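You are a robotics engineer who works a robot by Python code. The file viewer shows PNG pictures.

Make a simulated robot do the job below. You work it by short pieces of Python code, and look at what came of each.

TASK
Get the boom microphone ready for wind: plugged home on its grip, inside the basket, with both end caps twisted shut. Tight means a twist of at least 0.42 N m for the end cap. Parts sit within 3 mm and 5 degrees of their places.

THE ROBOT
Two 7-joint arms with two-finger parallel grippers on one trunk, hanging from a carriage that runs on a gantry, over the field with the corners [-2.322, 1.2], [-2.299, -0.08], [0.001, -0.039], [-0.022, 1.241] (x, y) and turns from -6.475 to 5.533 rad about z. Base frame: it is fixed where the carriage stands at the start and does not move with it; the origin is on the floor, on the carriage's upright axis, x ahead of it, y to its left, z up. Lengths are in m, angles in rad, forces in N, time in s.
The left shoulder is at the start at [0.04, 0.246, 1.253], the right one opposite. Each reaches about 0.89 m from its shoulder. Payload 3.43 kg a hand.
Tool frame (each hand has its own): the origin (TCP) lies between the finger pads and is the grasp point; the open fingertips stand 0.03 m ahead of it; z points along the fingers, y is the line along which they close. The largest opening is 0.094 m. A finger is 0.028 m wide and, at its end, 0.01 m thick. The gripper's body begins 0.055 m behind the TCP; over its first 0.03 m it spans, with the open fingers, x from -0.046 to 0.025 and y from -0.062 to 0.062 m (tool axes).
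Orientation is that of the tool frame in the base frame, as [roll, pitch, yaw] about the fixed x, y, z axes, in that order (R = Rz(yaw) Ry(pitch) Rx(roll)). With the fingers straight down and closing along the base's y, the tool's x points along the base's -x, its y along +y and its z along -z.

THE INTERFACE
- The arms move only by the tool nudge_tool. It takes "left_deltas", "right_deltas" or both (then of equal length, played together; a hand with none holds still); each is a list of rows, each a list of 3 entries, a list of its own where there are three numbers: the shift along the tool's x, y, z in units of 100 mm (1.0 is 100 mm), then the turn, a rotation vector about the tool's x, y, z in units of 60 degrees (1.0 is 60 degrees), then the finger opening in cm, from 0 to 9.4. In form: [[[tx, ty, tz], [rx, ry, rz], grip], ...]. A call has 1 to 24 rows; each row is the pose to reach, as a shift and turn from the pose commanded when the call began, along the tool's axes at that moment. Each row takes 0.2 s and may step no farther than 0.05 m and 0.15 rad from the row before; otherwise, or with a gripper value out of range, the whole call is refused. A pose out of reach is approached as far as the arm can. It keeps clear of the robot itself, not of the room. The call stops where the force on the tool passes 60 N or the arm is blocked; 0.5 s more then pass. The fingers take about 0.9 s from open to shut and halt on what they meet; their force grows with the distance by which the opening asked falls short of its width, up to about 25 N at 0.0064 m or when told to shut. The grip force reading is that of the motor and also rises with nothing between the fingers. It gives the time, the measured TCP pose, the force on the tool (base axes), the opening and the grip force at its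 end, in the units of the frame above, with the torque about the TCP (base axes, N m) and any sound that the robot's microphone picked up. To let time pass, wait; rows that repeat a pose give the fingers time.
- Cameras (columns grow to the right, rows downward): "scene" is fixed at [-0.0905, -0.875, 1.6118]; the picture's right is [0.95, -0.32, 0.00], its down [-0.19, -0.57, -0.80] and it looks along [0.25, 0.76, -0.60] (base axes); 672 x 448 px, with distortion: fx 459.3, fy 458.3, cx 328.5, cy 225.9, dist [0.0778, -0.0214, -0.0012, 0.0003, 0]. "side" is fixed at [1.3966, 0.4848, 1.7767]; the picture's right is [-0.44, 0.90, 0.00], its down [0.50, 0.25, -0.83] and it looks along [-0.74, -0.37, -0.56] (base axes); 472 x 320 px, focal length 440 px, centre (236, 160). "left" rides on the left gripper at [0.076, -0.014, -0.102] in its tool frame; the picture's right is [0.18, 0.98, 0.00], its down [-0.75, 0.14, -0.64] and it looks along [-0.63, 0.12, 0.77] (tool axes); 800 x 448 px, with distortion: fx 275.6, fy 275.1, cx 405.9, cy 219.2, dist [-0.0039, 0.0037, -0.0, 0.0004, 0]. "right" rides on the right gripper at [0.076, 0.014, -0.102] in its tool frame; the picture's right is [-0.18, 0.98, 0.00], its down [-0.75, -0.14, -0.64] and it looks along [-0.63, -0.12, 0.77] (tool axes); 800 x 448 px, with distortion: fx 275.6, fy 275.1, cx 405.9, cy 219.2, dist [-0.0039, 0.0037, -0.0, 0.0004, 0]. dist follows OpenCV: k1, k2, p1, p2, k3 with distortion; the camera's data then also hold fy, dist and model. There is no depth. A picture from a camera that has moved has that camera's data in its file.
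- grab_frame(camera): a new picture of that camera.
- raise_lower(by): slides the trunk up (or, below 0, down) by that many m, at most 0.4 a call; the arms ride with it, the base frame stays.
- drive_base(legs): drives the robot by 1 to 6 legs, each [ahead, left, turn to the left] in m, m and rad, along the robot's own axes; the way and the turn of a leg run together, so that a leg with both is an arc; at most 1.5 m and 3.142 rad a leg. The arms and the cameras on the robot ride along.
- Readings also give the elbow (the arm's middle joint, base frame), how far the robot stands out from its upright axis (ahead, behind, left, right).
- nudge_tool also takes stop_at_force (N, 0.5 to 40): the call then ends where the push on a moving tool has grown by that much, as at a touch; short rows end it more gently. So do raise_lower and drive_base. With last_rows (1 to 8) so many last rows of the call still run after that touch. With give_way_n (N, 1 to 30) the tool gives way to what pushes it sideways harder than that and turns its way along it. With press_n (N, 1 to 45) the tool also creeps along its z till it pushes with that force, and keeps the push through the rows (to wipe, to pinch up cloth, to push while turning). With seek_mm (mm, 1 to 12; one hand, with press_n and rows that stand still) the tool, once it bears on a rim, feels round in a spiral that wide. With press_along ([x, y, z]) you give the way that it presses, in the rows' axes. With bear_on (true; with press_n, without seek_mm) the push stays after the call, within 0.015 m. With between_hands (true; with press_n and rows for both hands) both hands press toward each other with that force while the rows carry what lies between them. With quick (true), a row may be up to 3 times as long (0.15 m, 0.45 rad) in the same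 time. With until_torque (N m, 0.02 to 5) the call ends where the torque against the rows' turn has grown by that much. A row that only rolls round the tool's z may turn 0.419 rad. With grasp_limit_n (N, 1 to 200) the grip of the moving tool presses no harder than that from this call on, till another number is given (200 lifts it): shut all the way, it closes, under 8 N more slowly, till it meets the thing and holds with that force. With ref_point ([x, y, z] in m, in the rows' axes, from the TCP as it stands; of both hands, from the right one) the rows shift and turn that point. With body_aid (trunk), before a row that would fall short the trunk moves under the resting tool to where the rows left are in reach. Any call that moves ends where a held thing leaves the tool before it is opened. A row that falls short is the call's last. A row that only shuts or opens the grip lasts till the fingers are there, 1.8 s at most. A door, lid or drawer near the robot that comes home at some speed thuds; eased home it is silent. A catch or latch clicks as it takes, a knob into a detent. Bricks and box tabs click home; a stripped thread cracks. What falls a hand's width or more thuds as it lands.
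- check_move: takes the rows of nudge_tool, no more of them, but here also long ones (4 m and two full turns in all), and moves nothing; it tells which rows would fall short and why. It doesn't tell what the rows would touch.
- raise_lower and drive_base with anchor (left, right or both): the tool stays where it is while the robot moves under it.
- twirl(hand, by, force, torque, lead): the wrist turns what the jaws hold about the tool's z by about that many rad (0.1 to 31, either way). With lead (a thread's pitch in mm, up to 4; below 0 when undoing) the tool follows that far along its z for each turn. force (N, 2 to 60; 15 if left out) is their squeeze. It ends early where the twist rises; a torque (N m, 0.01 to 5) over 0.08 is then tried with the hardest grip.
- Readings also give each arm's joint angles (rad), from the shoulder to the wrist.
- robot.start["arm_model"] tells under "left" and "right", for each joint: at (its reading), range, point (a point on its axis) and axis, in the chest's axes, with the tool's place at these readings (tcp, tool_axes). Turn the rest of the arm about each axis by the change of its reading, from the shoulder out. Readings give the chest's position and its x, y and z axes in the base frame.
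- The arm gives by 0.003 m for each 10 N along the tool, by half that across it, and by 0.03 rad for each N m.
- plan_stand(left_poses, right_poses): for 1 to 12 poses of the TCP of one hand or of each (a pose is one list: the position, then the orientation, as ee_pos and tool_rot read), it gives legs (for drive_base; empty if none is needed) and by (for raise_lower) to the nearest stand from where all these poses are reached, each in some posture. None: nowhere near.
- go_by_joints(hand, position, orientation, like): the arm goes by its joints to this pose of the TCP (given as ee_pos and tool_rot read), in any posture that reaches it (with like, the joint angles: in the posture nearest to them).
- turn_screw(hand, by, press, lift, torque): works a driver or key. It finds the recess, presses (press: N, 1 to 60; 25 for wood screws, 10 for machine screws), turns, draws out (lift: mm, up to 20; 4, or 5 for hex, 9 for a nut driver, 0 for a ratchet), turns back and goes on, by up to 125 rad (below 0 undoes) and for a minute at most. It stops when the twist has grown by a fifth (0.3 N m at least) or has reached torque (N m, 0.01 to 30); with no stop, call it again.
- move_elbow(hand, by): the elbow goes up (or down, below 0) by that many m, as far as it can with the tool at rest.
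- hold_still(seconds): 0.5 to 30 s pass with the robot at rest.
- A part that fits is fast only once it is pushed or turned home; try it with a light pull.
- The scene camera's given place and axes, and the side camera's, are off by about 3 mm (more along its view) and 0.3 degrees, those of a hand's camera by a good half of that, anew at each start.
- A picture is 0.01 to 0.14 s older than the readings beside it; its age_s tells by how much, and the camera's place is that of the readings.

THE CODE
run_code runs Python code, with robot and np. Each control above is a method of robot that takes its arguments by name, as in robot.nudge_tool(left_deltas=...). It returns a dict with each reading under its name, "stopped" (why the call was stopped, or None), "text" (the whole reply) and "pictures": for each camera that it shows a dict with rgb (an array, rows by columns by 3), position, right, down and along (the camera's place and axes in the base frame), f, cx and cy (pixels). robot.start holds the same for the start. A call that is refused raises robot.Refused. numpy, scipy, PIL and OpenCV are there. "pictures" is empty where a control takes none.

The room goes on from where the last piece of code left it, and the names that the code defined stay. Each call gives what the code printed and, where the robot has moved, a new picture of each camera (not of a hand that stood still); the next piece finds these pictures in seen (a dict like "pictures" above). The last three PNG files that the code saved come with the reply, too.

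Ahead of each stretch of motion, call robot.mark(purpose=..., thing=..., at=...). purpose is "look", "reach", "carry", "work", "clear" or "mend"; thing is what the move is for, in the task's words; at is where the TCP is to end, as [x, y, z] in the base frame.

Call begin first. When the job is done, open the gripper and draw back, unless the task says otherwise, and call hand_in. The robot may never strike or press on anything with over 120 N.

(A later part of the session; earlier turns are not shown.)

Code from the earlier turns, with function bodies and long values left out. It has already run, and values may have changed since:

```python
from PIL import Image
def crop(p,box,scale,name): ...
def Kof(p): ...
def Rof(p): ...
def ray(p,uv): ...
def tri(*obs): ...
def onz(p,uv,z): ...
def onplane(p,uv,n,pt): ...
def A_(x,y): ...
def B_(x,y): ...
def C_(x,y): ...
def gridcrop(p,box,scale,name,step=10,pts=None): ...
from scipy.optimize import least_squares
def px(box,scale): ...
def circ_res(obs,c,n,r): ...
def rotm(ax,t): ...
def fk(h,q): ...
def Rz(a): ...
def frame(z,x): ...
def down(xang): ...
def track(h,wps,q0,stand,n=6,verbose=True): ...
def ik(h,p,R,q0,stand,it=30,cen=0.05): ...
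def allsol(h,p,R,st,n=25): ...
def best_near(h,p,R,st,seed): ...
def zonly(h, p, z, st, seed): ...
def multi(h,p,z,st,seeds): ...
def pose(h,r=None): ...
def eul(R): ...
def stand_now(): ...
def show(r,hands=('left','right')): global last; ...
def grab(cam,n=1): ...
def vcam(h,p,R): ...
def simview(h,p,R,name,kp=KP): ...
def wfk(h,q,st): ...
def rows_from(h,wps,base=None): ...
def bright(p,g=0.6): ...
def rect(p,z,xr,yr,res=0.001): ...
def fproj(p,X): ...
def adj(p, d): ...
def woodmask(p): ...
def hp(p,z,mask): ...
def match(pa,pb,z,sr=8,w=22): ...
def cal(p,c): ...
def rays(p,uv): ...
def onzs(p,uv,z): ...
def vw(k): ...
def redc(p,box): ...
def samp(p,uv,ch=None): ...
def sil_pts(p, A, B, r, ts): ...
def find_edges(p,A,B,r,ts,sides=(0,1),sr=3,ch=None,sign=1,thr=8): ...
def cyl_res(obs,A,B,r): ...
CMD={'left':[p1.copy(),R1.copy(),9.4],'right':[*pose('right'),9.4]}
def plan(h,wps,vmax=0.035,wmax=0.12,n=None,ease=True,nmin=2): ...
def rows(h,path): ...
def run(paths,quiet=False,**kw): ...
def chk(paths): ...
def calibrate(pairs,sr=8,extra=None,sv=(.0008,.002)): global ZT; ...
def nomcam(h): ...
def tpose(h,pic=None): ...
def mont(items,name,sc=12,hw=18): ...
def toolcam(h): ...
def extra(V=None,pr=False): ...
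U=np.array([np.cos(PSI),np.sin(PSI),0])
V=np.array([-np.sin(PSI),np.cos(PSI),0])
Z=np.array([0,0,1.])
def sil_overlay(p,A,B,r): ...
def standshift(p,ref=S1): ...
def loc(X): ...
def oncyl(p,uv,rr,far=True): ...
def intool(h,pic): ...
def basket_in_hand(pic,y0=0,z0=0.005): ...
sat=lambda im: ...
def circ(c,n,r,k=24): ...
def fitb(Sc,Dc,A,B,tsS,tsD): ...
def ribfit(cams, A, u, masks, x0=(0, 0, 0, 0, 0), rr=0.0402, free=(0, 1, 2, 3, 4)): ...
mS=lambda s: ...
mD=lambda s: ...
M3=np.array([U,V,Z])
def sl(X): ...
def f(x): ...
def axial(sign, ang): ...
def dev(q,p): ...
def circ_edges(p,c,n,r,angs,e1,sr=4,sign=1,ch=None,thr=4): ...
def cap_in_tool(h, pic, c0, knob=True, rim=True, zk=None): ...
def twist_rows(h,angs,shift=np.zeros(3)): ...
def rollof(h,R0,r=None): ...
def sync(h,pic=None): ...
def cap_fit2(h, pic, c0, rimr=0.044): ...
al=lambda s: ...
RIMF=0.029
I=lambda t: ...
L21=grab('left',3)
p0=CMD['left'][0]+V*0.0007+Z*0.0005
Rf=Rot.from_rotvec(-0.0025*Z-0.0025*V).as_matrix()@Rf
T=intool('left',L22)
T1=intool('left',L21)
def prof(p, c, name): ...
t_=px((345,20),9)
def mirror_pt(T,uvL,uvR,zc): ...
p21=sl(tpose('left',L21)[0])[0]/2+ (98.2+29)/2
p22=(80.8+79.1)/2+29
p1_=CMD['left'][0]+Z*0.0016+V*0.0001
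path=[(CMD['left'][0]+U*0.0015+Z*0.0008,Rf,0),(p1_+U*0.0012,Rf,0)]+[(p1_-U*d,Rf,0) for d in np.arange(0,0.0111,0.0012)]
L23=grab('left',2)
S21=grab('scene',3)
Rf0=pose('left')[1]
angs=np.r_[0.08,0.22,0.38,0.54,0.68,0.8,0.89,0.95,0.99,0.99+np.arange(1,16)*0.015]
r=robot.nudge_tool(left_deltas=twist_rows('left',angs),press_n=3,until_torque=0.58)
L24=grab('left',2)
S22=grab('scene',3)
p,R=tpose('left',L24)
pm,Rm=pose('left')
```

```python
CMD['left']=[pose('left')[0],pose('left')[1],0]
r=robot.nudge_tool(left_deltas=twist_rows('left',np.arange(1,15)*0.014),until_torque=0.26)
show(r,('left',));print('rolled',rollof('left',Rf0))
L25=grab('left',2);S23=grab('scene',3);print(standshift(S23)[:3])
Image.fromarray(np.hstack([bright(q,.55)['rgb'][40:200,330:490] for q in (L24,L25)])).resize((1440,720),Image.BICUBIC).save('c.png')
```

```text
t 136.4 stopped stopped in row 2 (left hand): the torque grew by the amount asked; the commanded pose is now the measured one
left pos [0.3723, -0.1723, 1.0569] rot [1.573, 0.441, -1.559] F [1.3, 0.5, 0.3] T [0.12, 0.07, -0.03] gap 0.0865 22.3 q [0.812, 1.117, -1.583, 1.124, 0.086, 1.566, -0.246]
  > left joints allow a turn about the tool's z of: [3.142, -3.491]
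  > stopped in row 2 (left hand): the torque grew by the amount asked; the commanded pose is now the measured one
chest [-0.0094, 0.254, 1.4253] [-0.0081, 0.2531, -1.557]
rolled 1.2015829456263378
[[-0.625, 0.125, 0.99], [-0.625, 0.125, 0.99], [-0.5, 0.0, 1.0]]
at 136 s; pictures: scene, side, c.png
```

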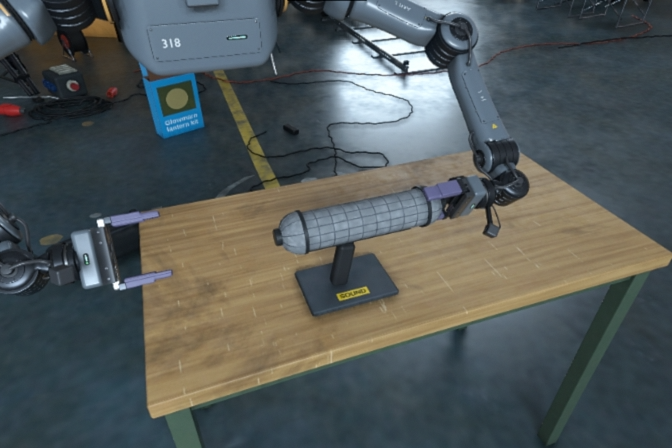

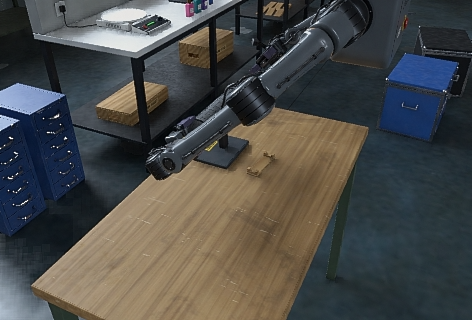

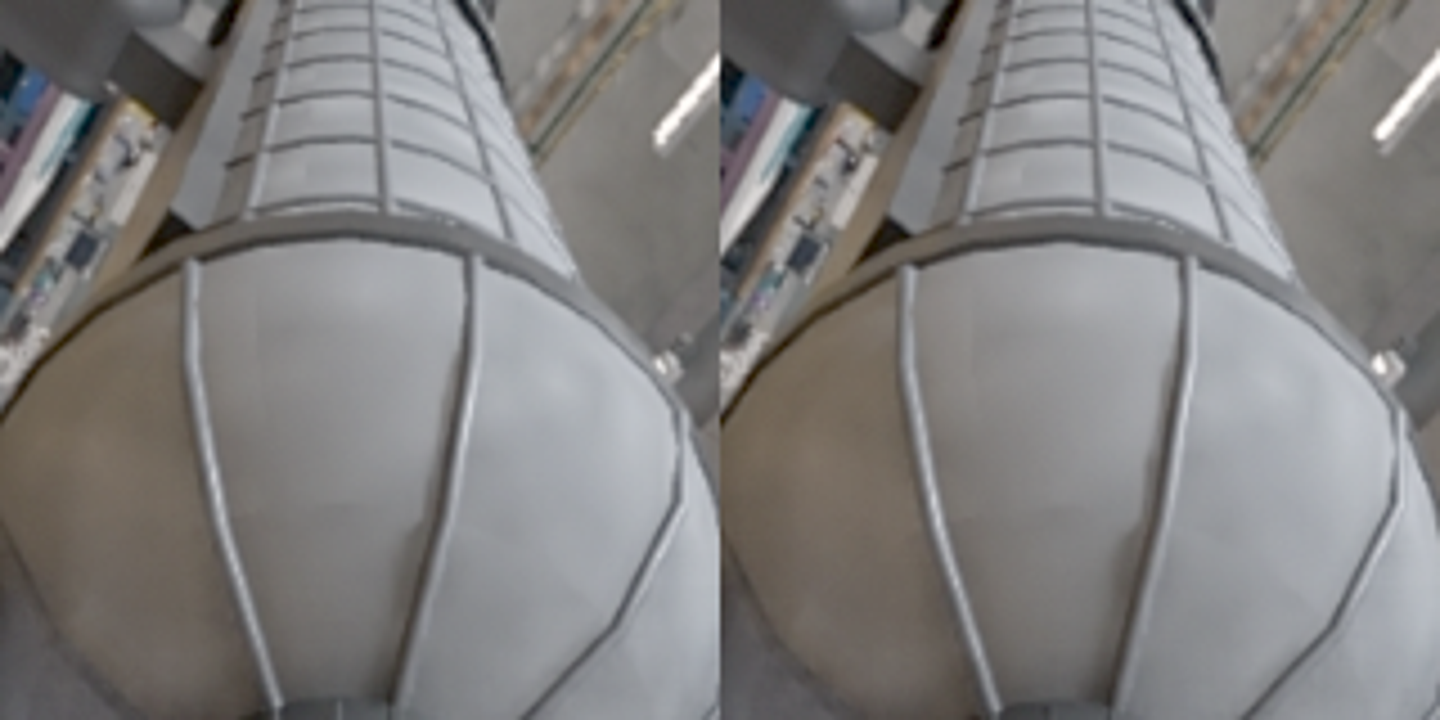

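```python
print(CMD['left'], pose('left'))
```

```text
[array([ 0.3723, -0.172 ,  1.0571]), array([[ 0.0097,  0.0005, -1.    ],
       [-0.9021, -0.4314, -0.009 ],
       [-0.4314,  0.9022, -0.0038]]), 0] (array([ 0.3723, -0.1723,  1.0569]), array([[ 0.0107,  0.0028, -0.9999],
       [-0.9043, -0.4268, -0.0109],
       [-0.4268,  0.9043, -0.002 ]]))
at 136 s; pictures: none, as the robot has not moved
```

```python
La=grab('left',3)
robot.mark(purpose='work',thing='front end cap',at=[0.3723,-0.1722,1.057])
pm,Rm=pose('left');CMD['left']=[pm,Rm,0]
r=robot.nudge_tool(left_deltas=twist_rows('left',[0.007,0.013,0.018]));show(r,('left',))
CMD['left'][1]=CMD['left'][1]@rotm(Z,0.018)
print('roll',rollof('left',Rf0))
Lb=grab('left',3)
from PIL import Image
Image.fromarray(np.vstack([La['rgb'],Lb['rgb']])).save('cmp.png')
```

```text
t 137.2 stopped None
left pos [0.3723, -0.172, 1.0569] rot [1.574, 0.434, -1.556] F [1.2, -3.3, -3.2] T [0.53, 0.06, 0.01] gap 0.0867 22.4 q [0.812, 1.119, -1.583, 1.127, 0.087, 1.562, -0.25]
  > left joints allow a turn about the tool's z of: [3.142, -3.491]
chest [-0.0093, 0.254, 1.4253] [-0.0081, 0.2532, -1.557]
roll 1.20858897005141
at 137 s; pictures: scene, side, cmp.png
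```

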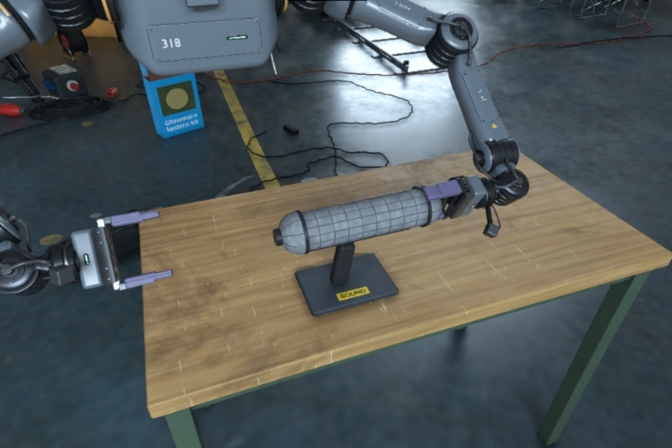

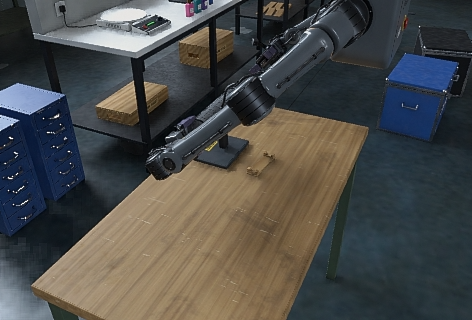

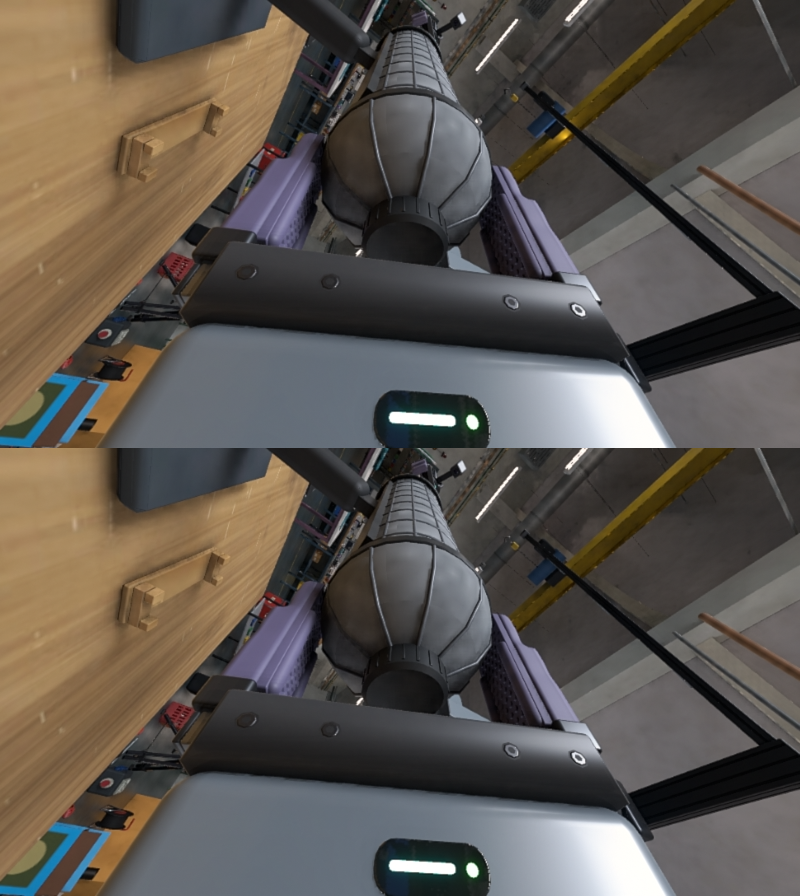

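```python
p,R,g=CMD['left']
Rr=R@rotm(Z,-0.018)
print(p, U)
sv=[x.copy() if hasattr(x,'copy') else x for x in CMD['left']]
CMD['left']=[p,Rr,9.4]
path=plan('left',[(p+U*0.05,Rr,9.4),(p+U*0.10+Z*0.005,Rr,9.4),(p+U*0.13+Z*0.03+V*0.02,Rr,9.4)],vmax=0.03)
chk({'left':path})
CMD['left']=sv
```

```text
[ 0.3723 -0.1723  1.0569] [0.9999 0.0165 0.    ]
every row is in reach
at 137 s; pictures: scene, side
```

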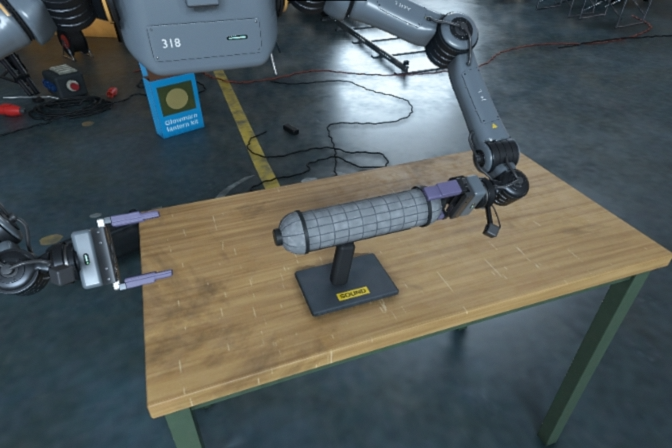

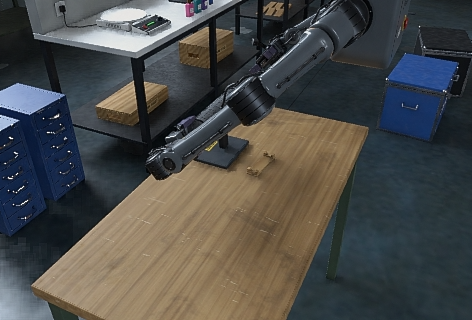

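```python
p,R,g=CMD['left']
end=p+U*0.13+Z*0.02+V*0.01
robot.mark(purpose='clear',thing='front end cap',at=end.round(4).tolist())
r=run({'left':[(p,R,9.4)]})
if r['left_finger_gap']>0.092 and not r['stopped']:
    path=plan('left',[(p+U*0.05,R,9.4),(p+U*0.095+Z*0.002,R,9.4),(end,R,9.4)],vmax=0.03)
    r=run({'left':path})
```

```text
t 138.4 stopped None
left pos [0.3722, -0.1721, 1.0569] rot [1.576, 0.436, -1.556] F [0.5, 0.3, 1.4] T [0.01, 0.02, 0.03] gap 0.094 0.0 q [0.812, 1.119, -1.583, 1.127, 0.086, 1.562, -0.246]
  > left joints allow a turn about the tool's z of: [3.142, -3.491]
chest [-0.0094, 0.2541, 1.4254] [-0.0081, 0.2532, -1.557]
left meas-cmd mm [-0.1  0.2  0. ] mrad [13.  -2.6  1.8]
t 140.0 stopped None
left pos [0.504, -0.1587, 1.0779] rot [1.579, 0.419, -1.555] F [0.2, -0.2, 0.6] T [0.01, 0.0, -0.01] gap 0.094 0.1 q [0.806, 1.045, -1.531, 0.634, 0.066, 1.979, -0.25]
  > left joints allow a turn about the tool's z of: [2.618, -2.793]
chest [-0.0093, 0.254, 1.4254] [-0.0081, 0.2532, -1.557]
left meas-cmd mm [1.9 1.5 1. ] mrad [-3.9 -5.5  1.6]
at 140 s; pictures: scene, left, side
```

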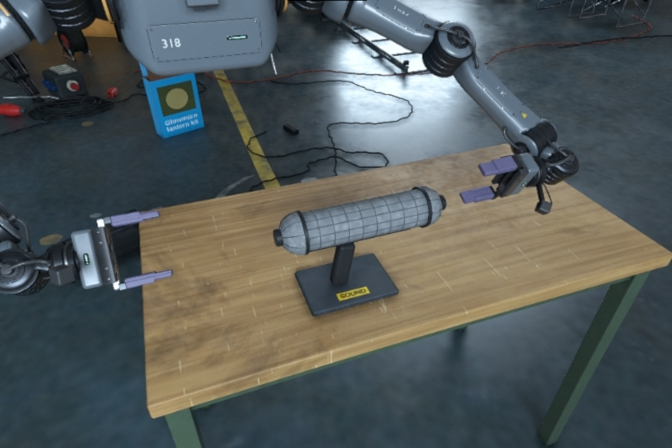

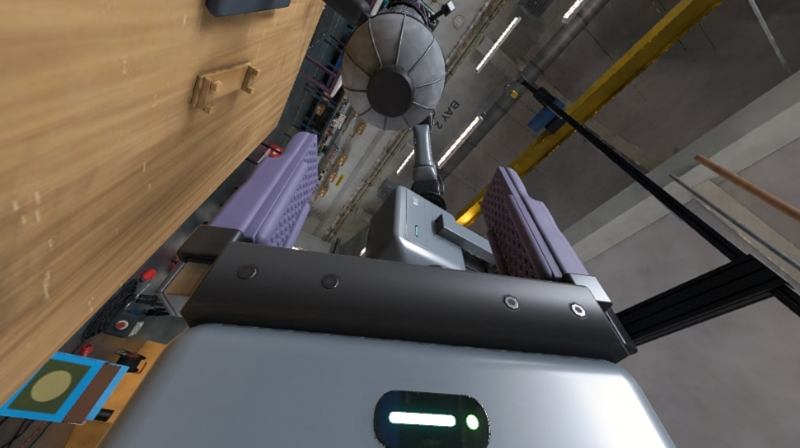

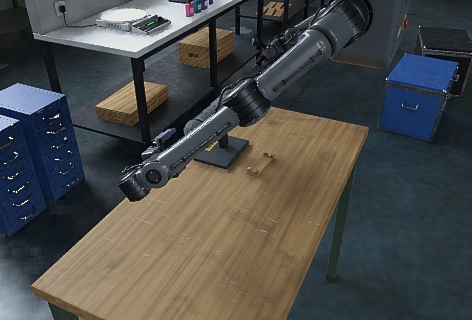

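```python
S=grab('scene',6)
try: print('stand shift',standshift(S))
except Exception as e: print(e)
from PIL import Image
im=Image.fromarray(S['rgb']).crop((255,165,470,325)).resize((1290,960),Image.LANCZOS);im.save('final.png')
Image.fromarray(np.vstack([robot.start['pictures']['scene']['rgb'],S['rgb']])).save('startend.png')
Image.fromarray(np.vstack([robot.start['pictures']['side']['rgb'],grab('side',3)['rgb']])).resize((944,1280),Image.LANCZOS).save('startend_side.png')
```

```text
stand shift [[-0.625, 0.125, 0.99], [-0.625, 0.125, 0.99], [-0.375, 0.125, 1.0], [1.375, 6.0, 0.31]]
at 140 s; pictures: final.png, startend.png, startend_side.png
```

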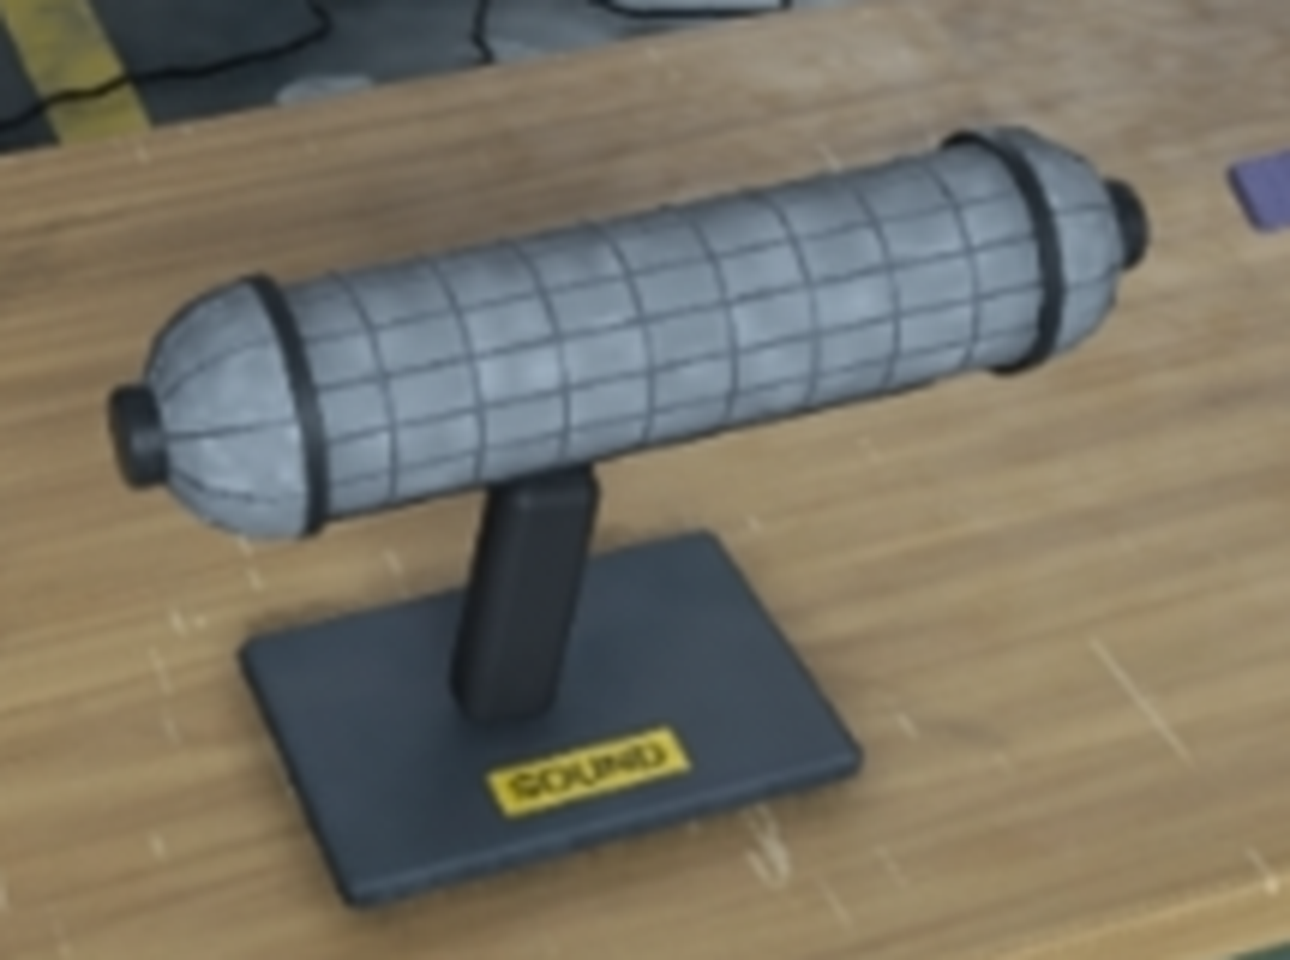

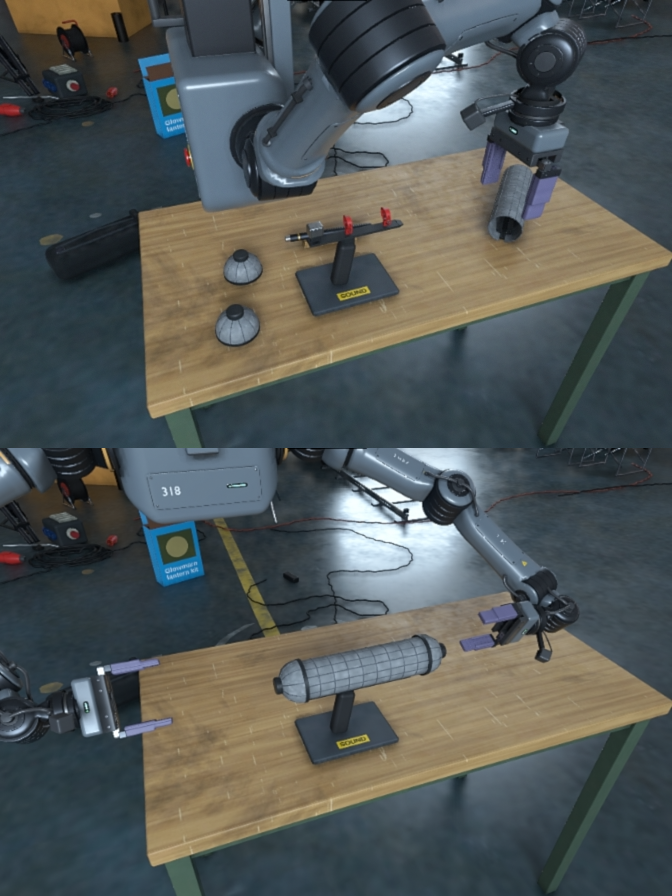

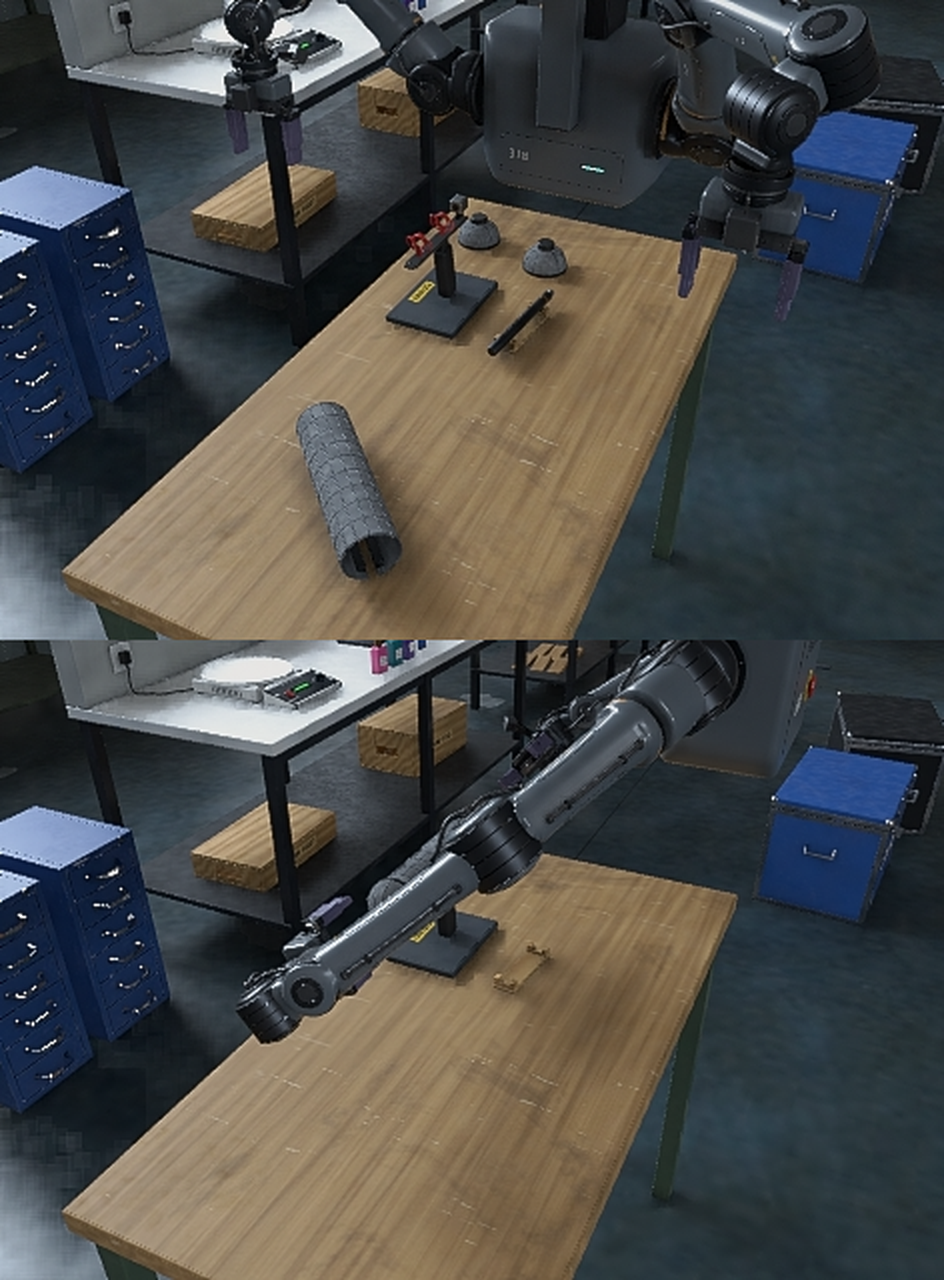

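Request:
hand_in()

```text
Handed in.
```

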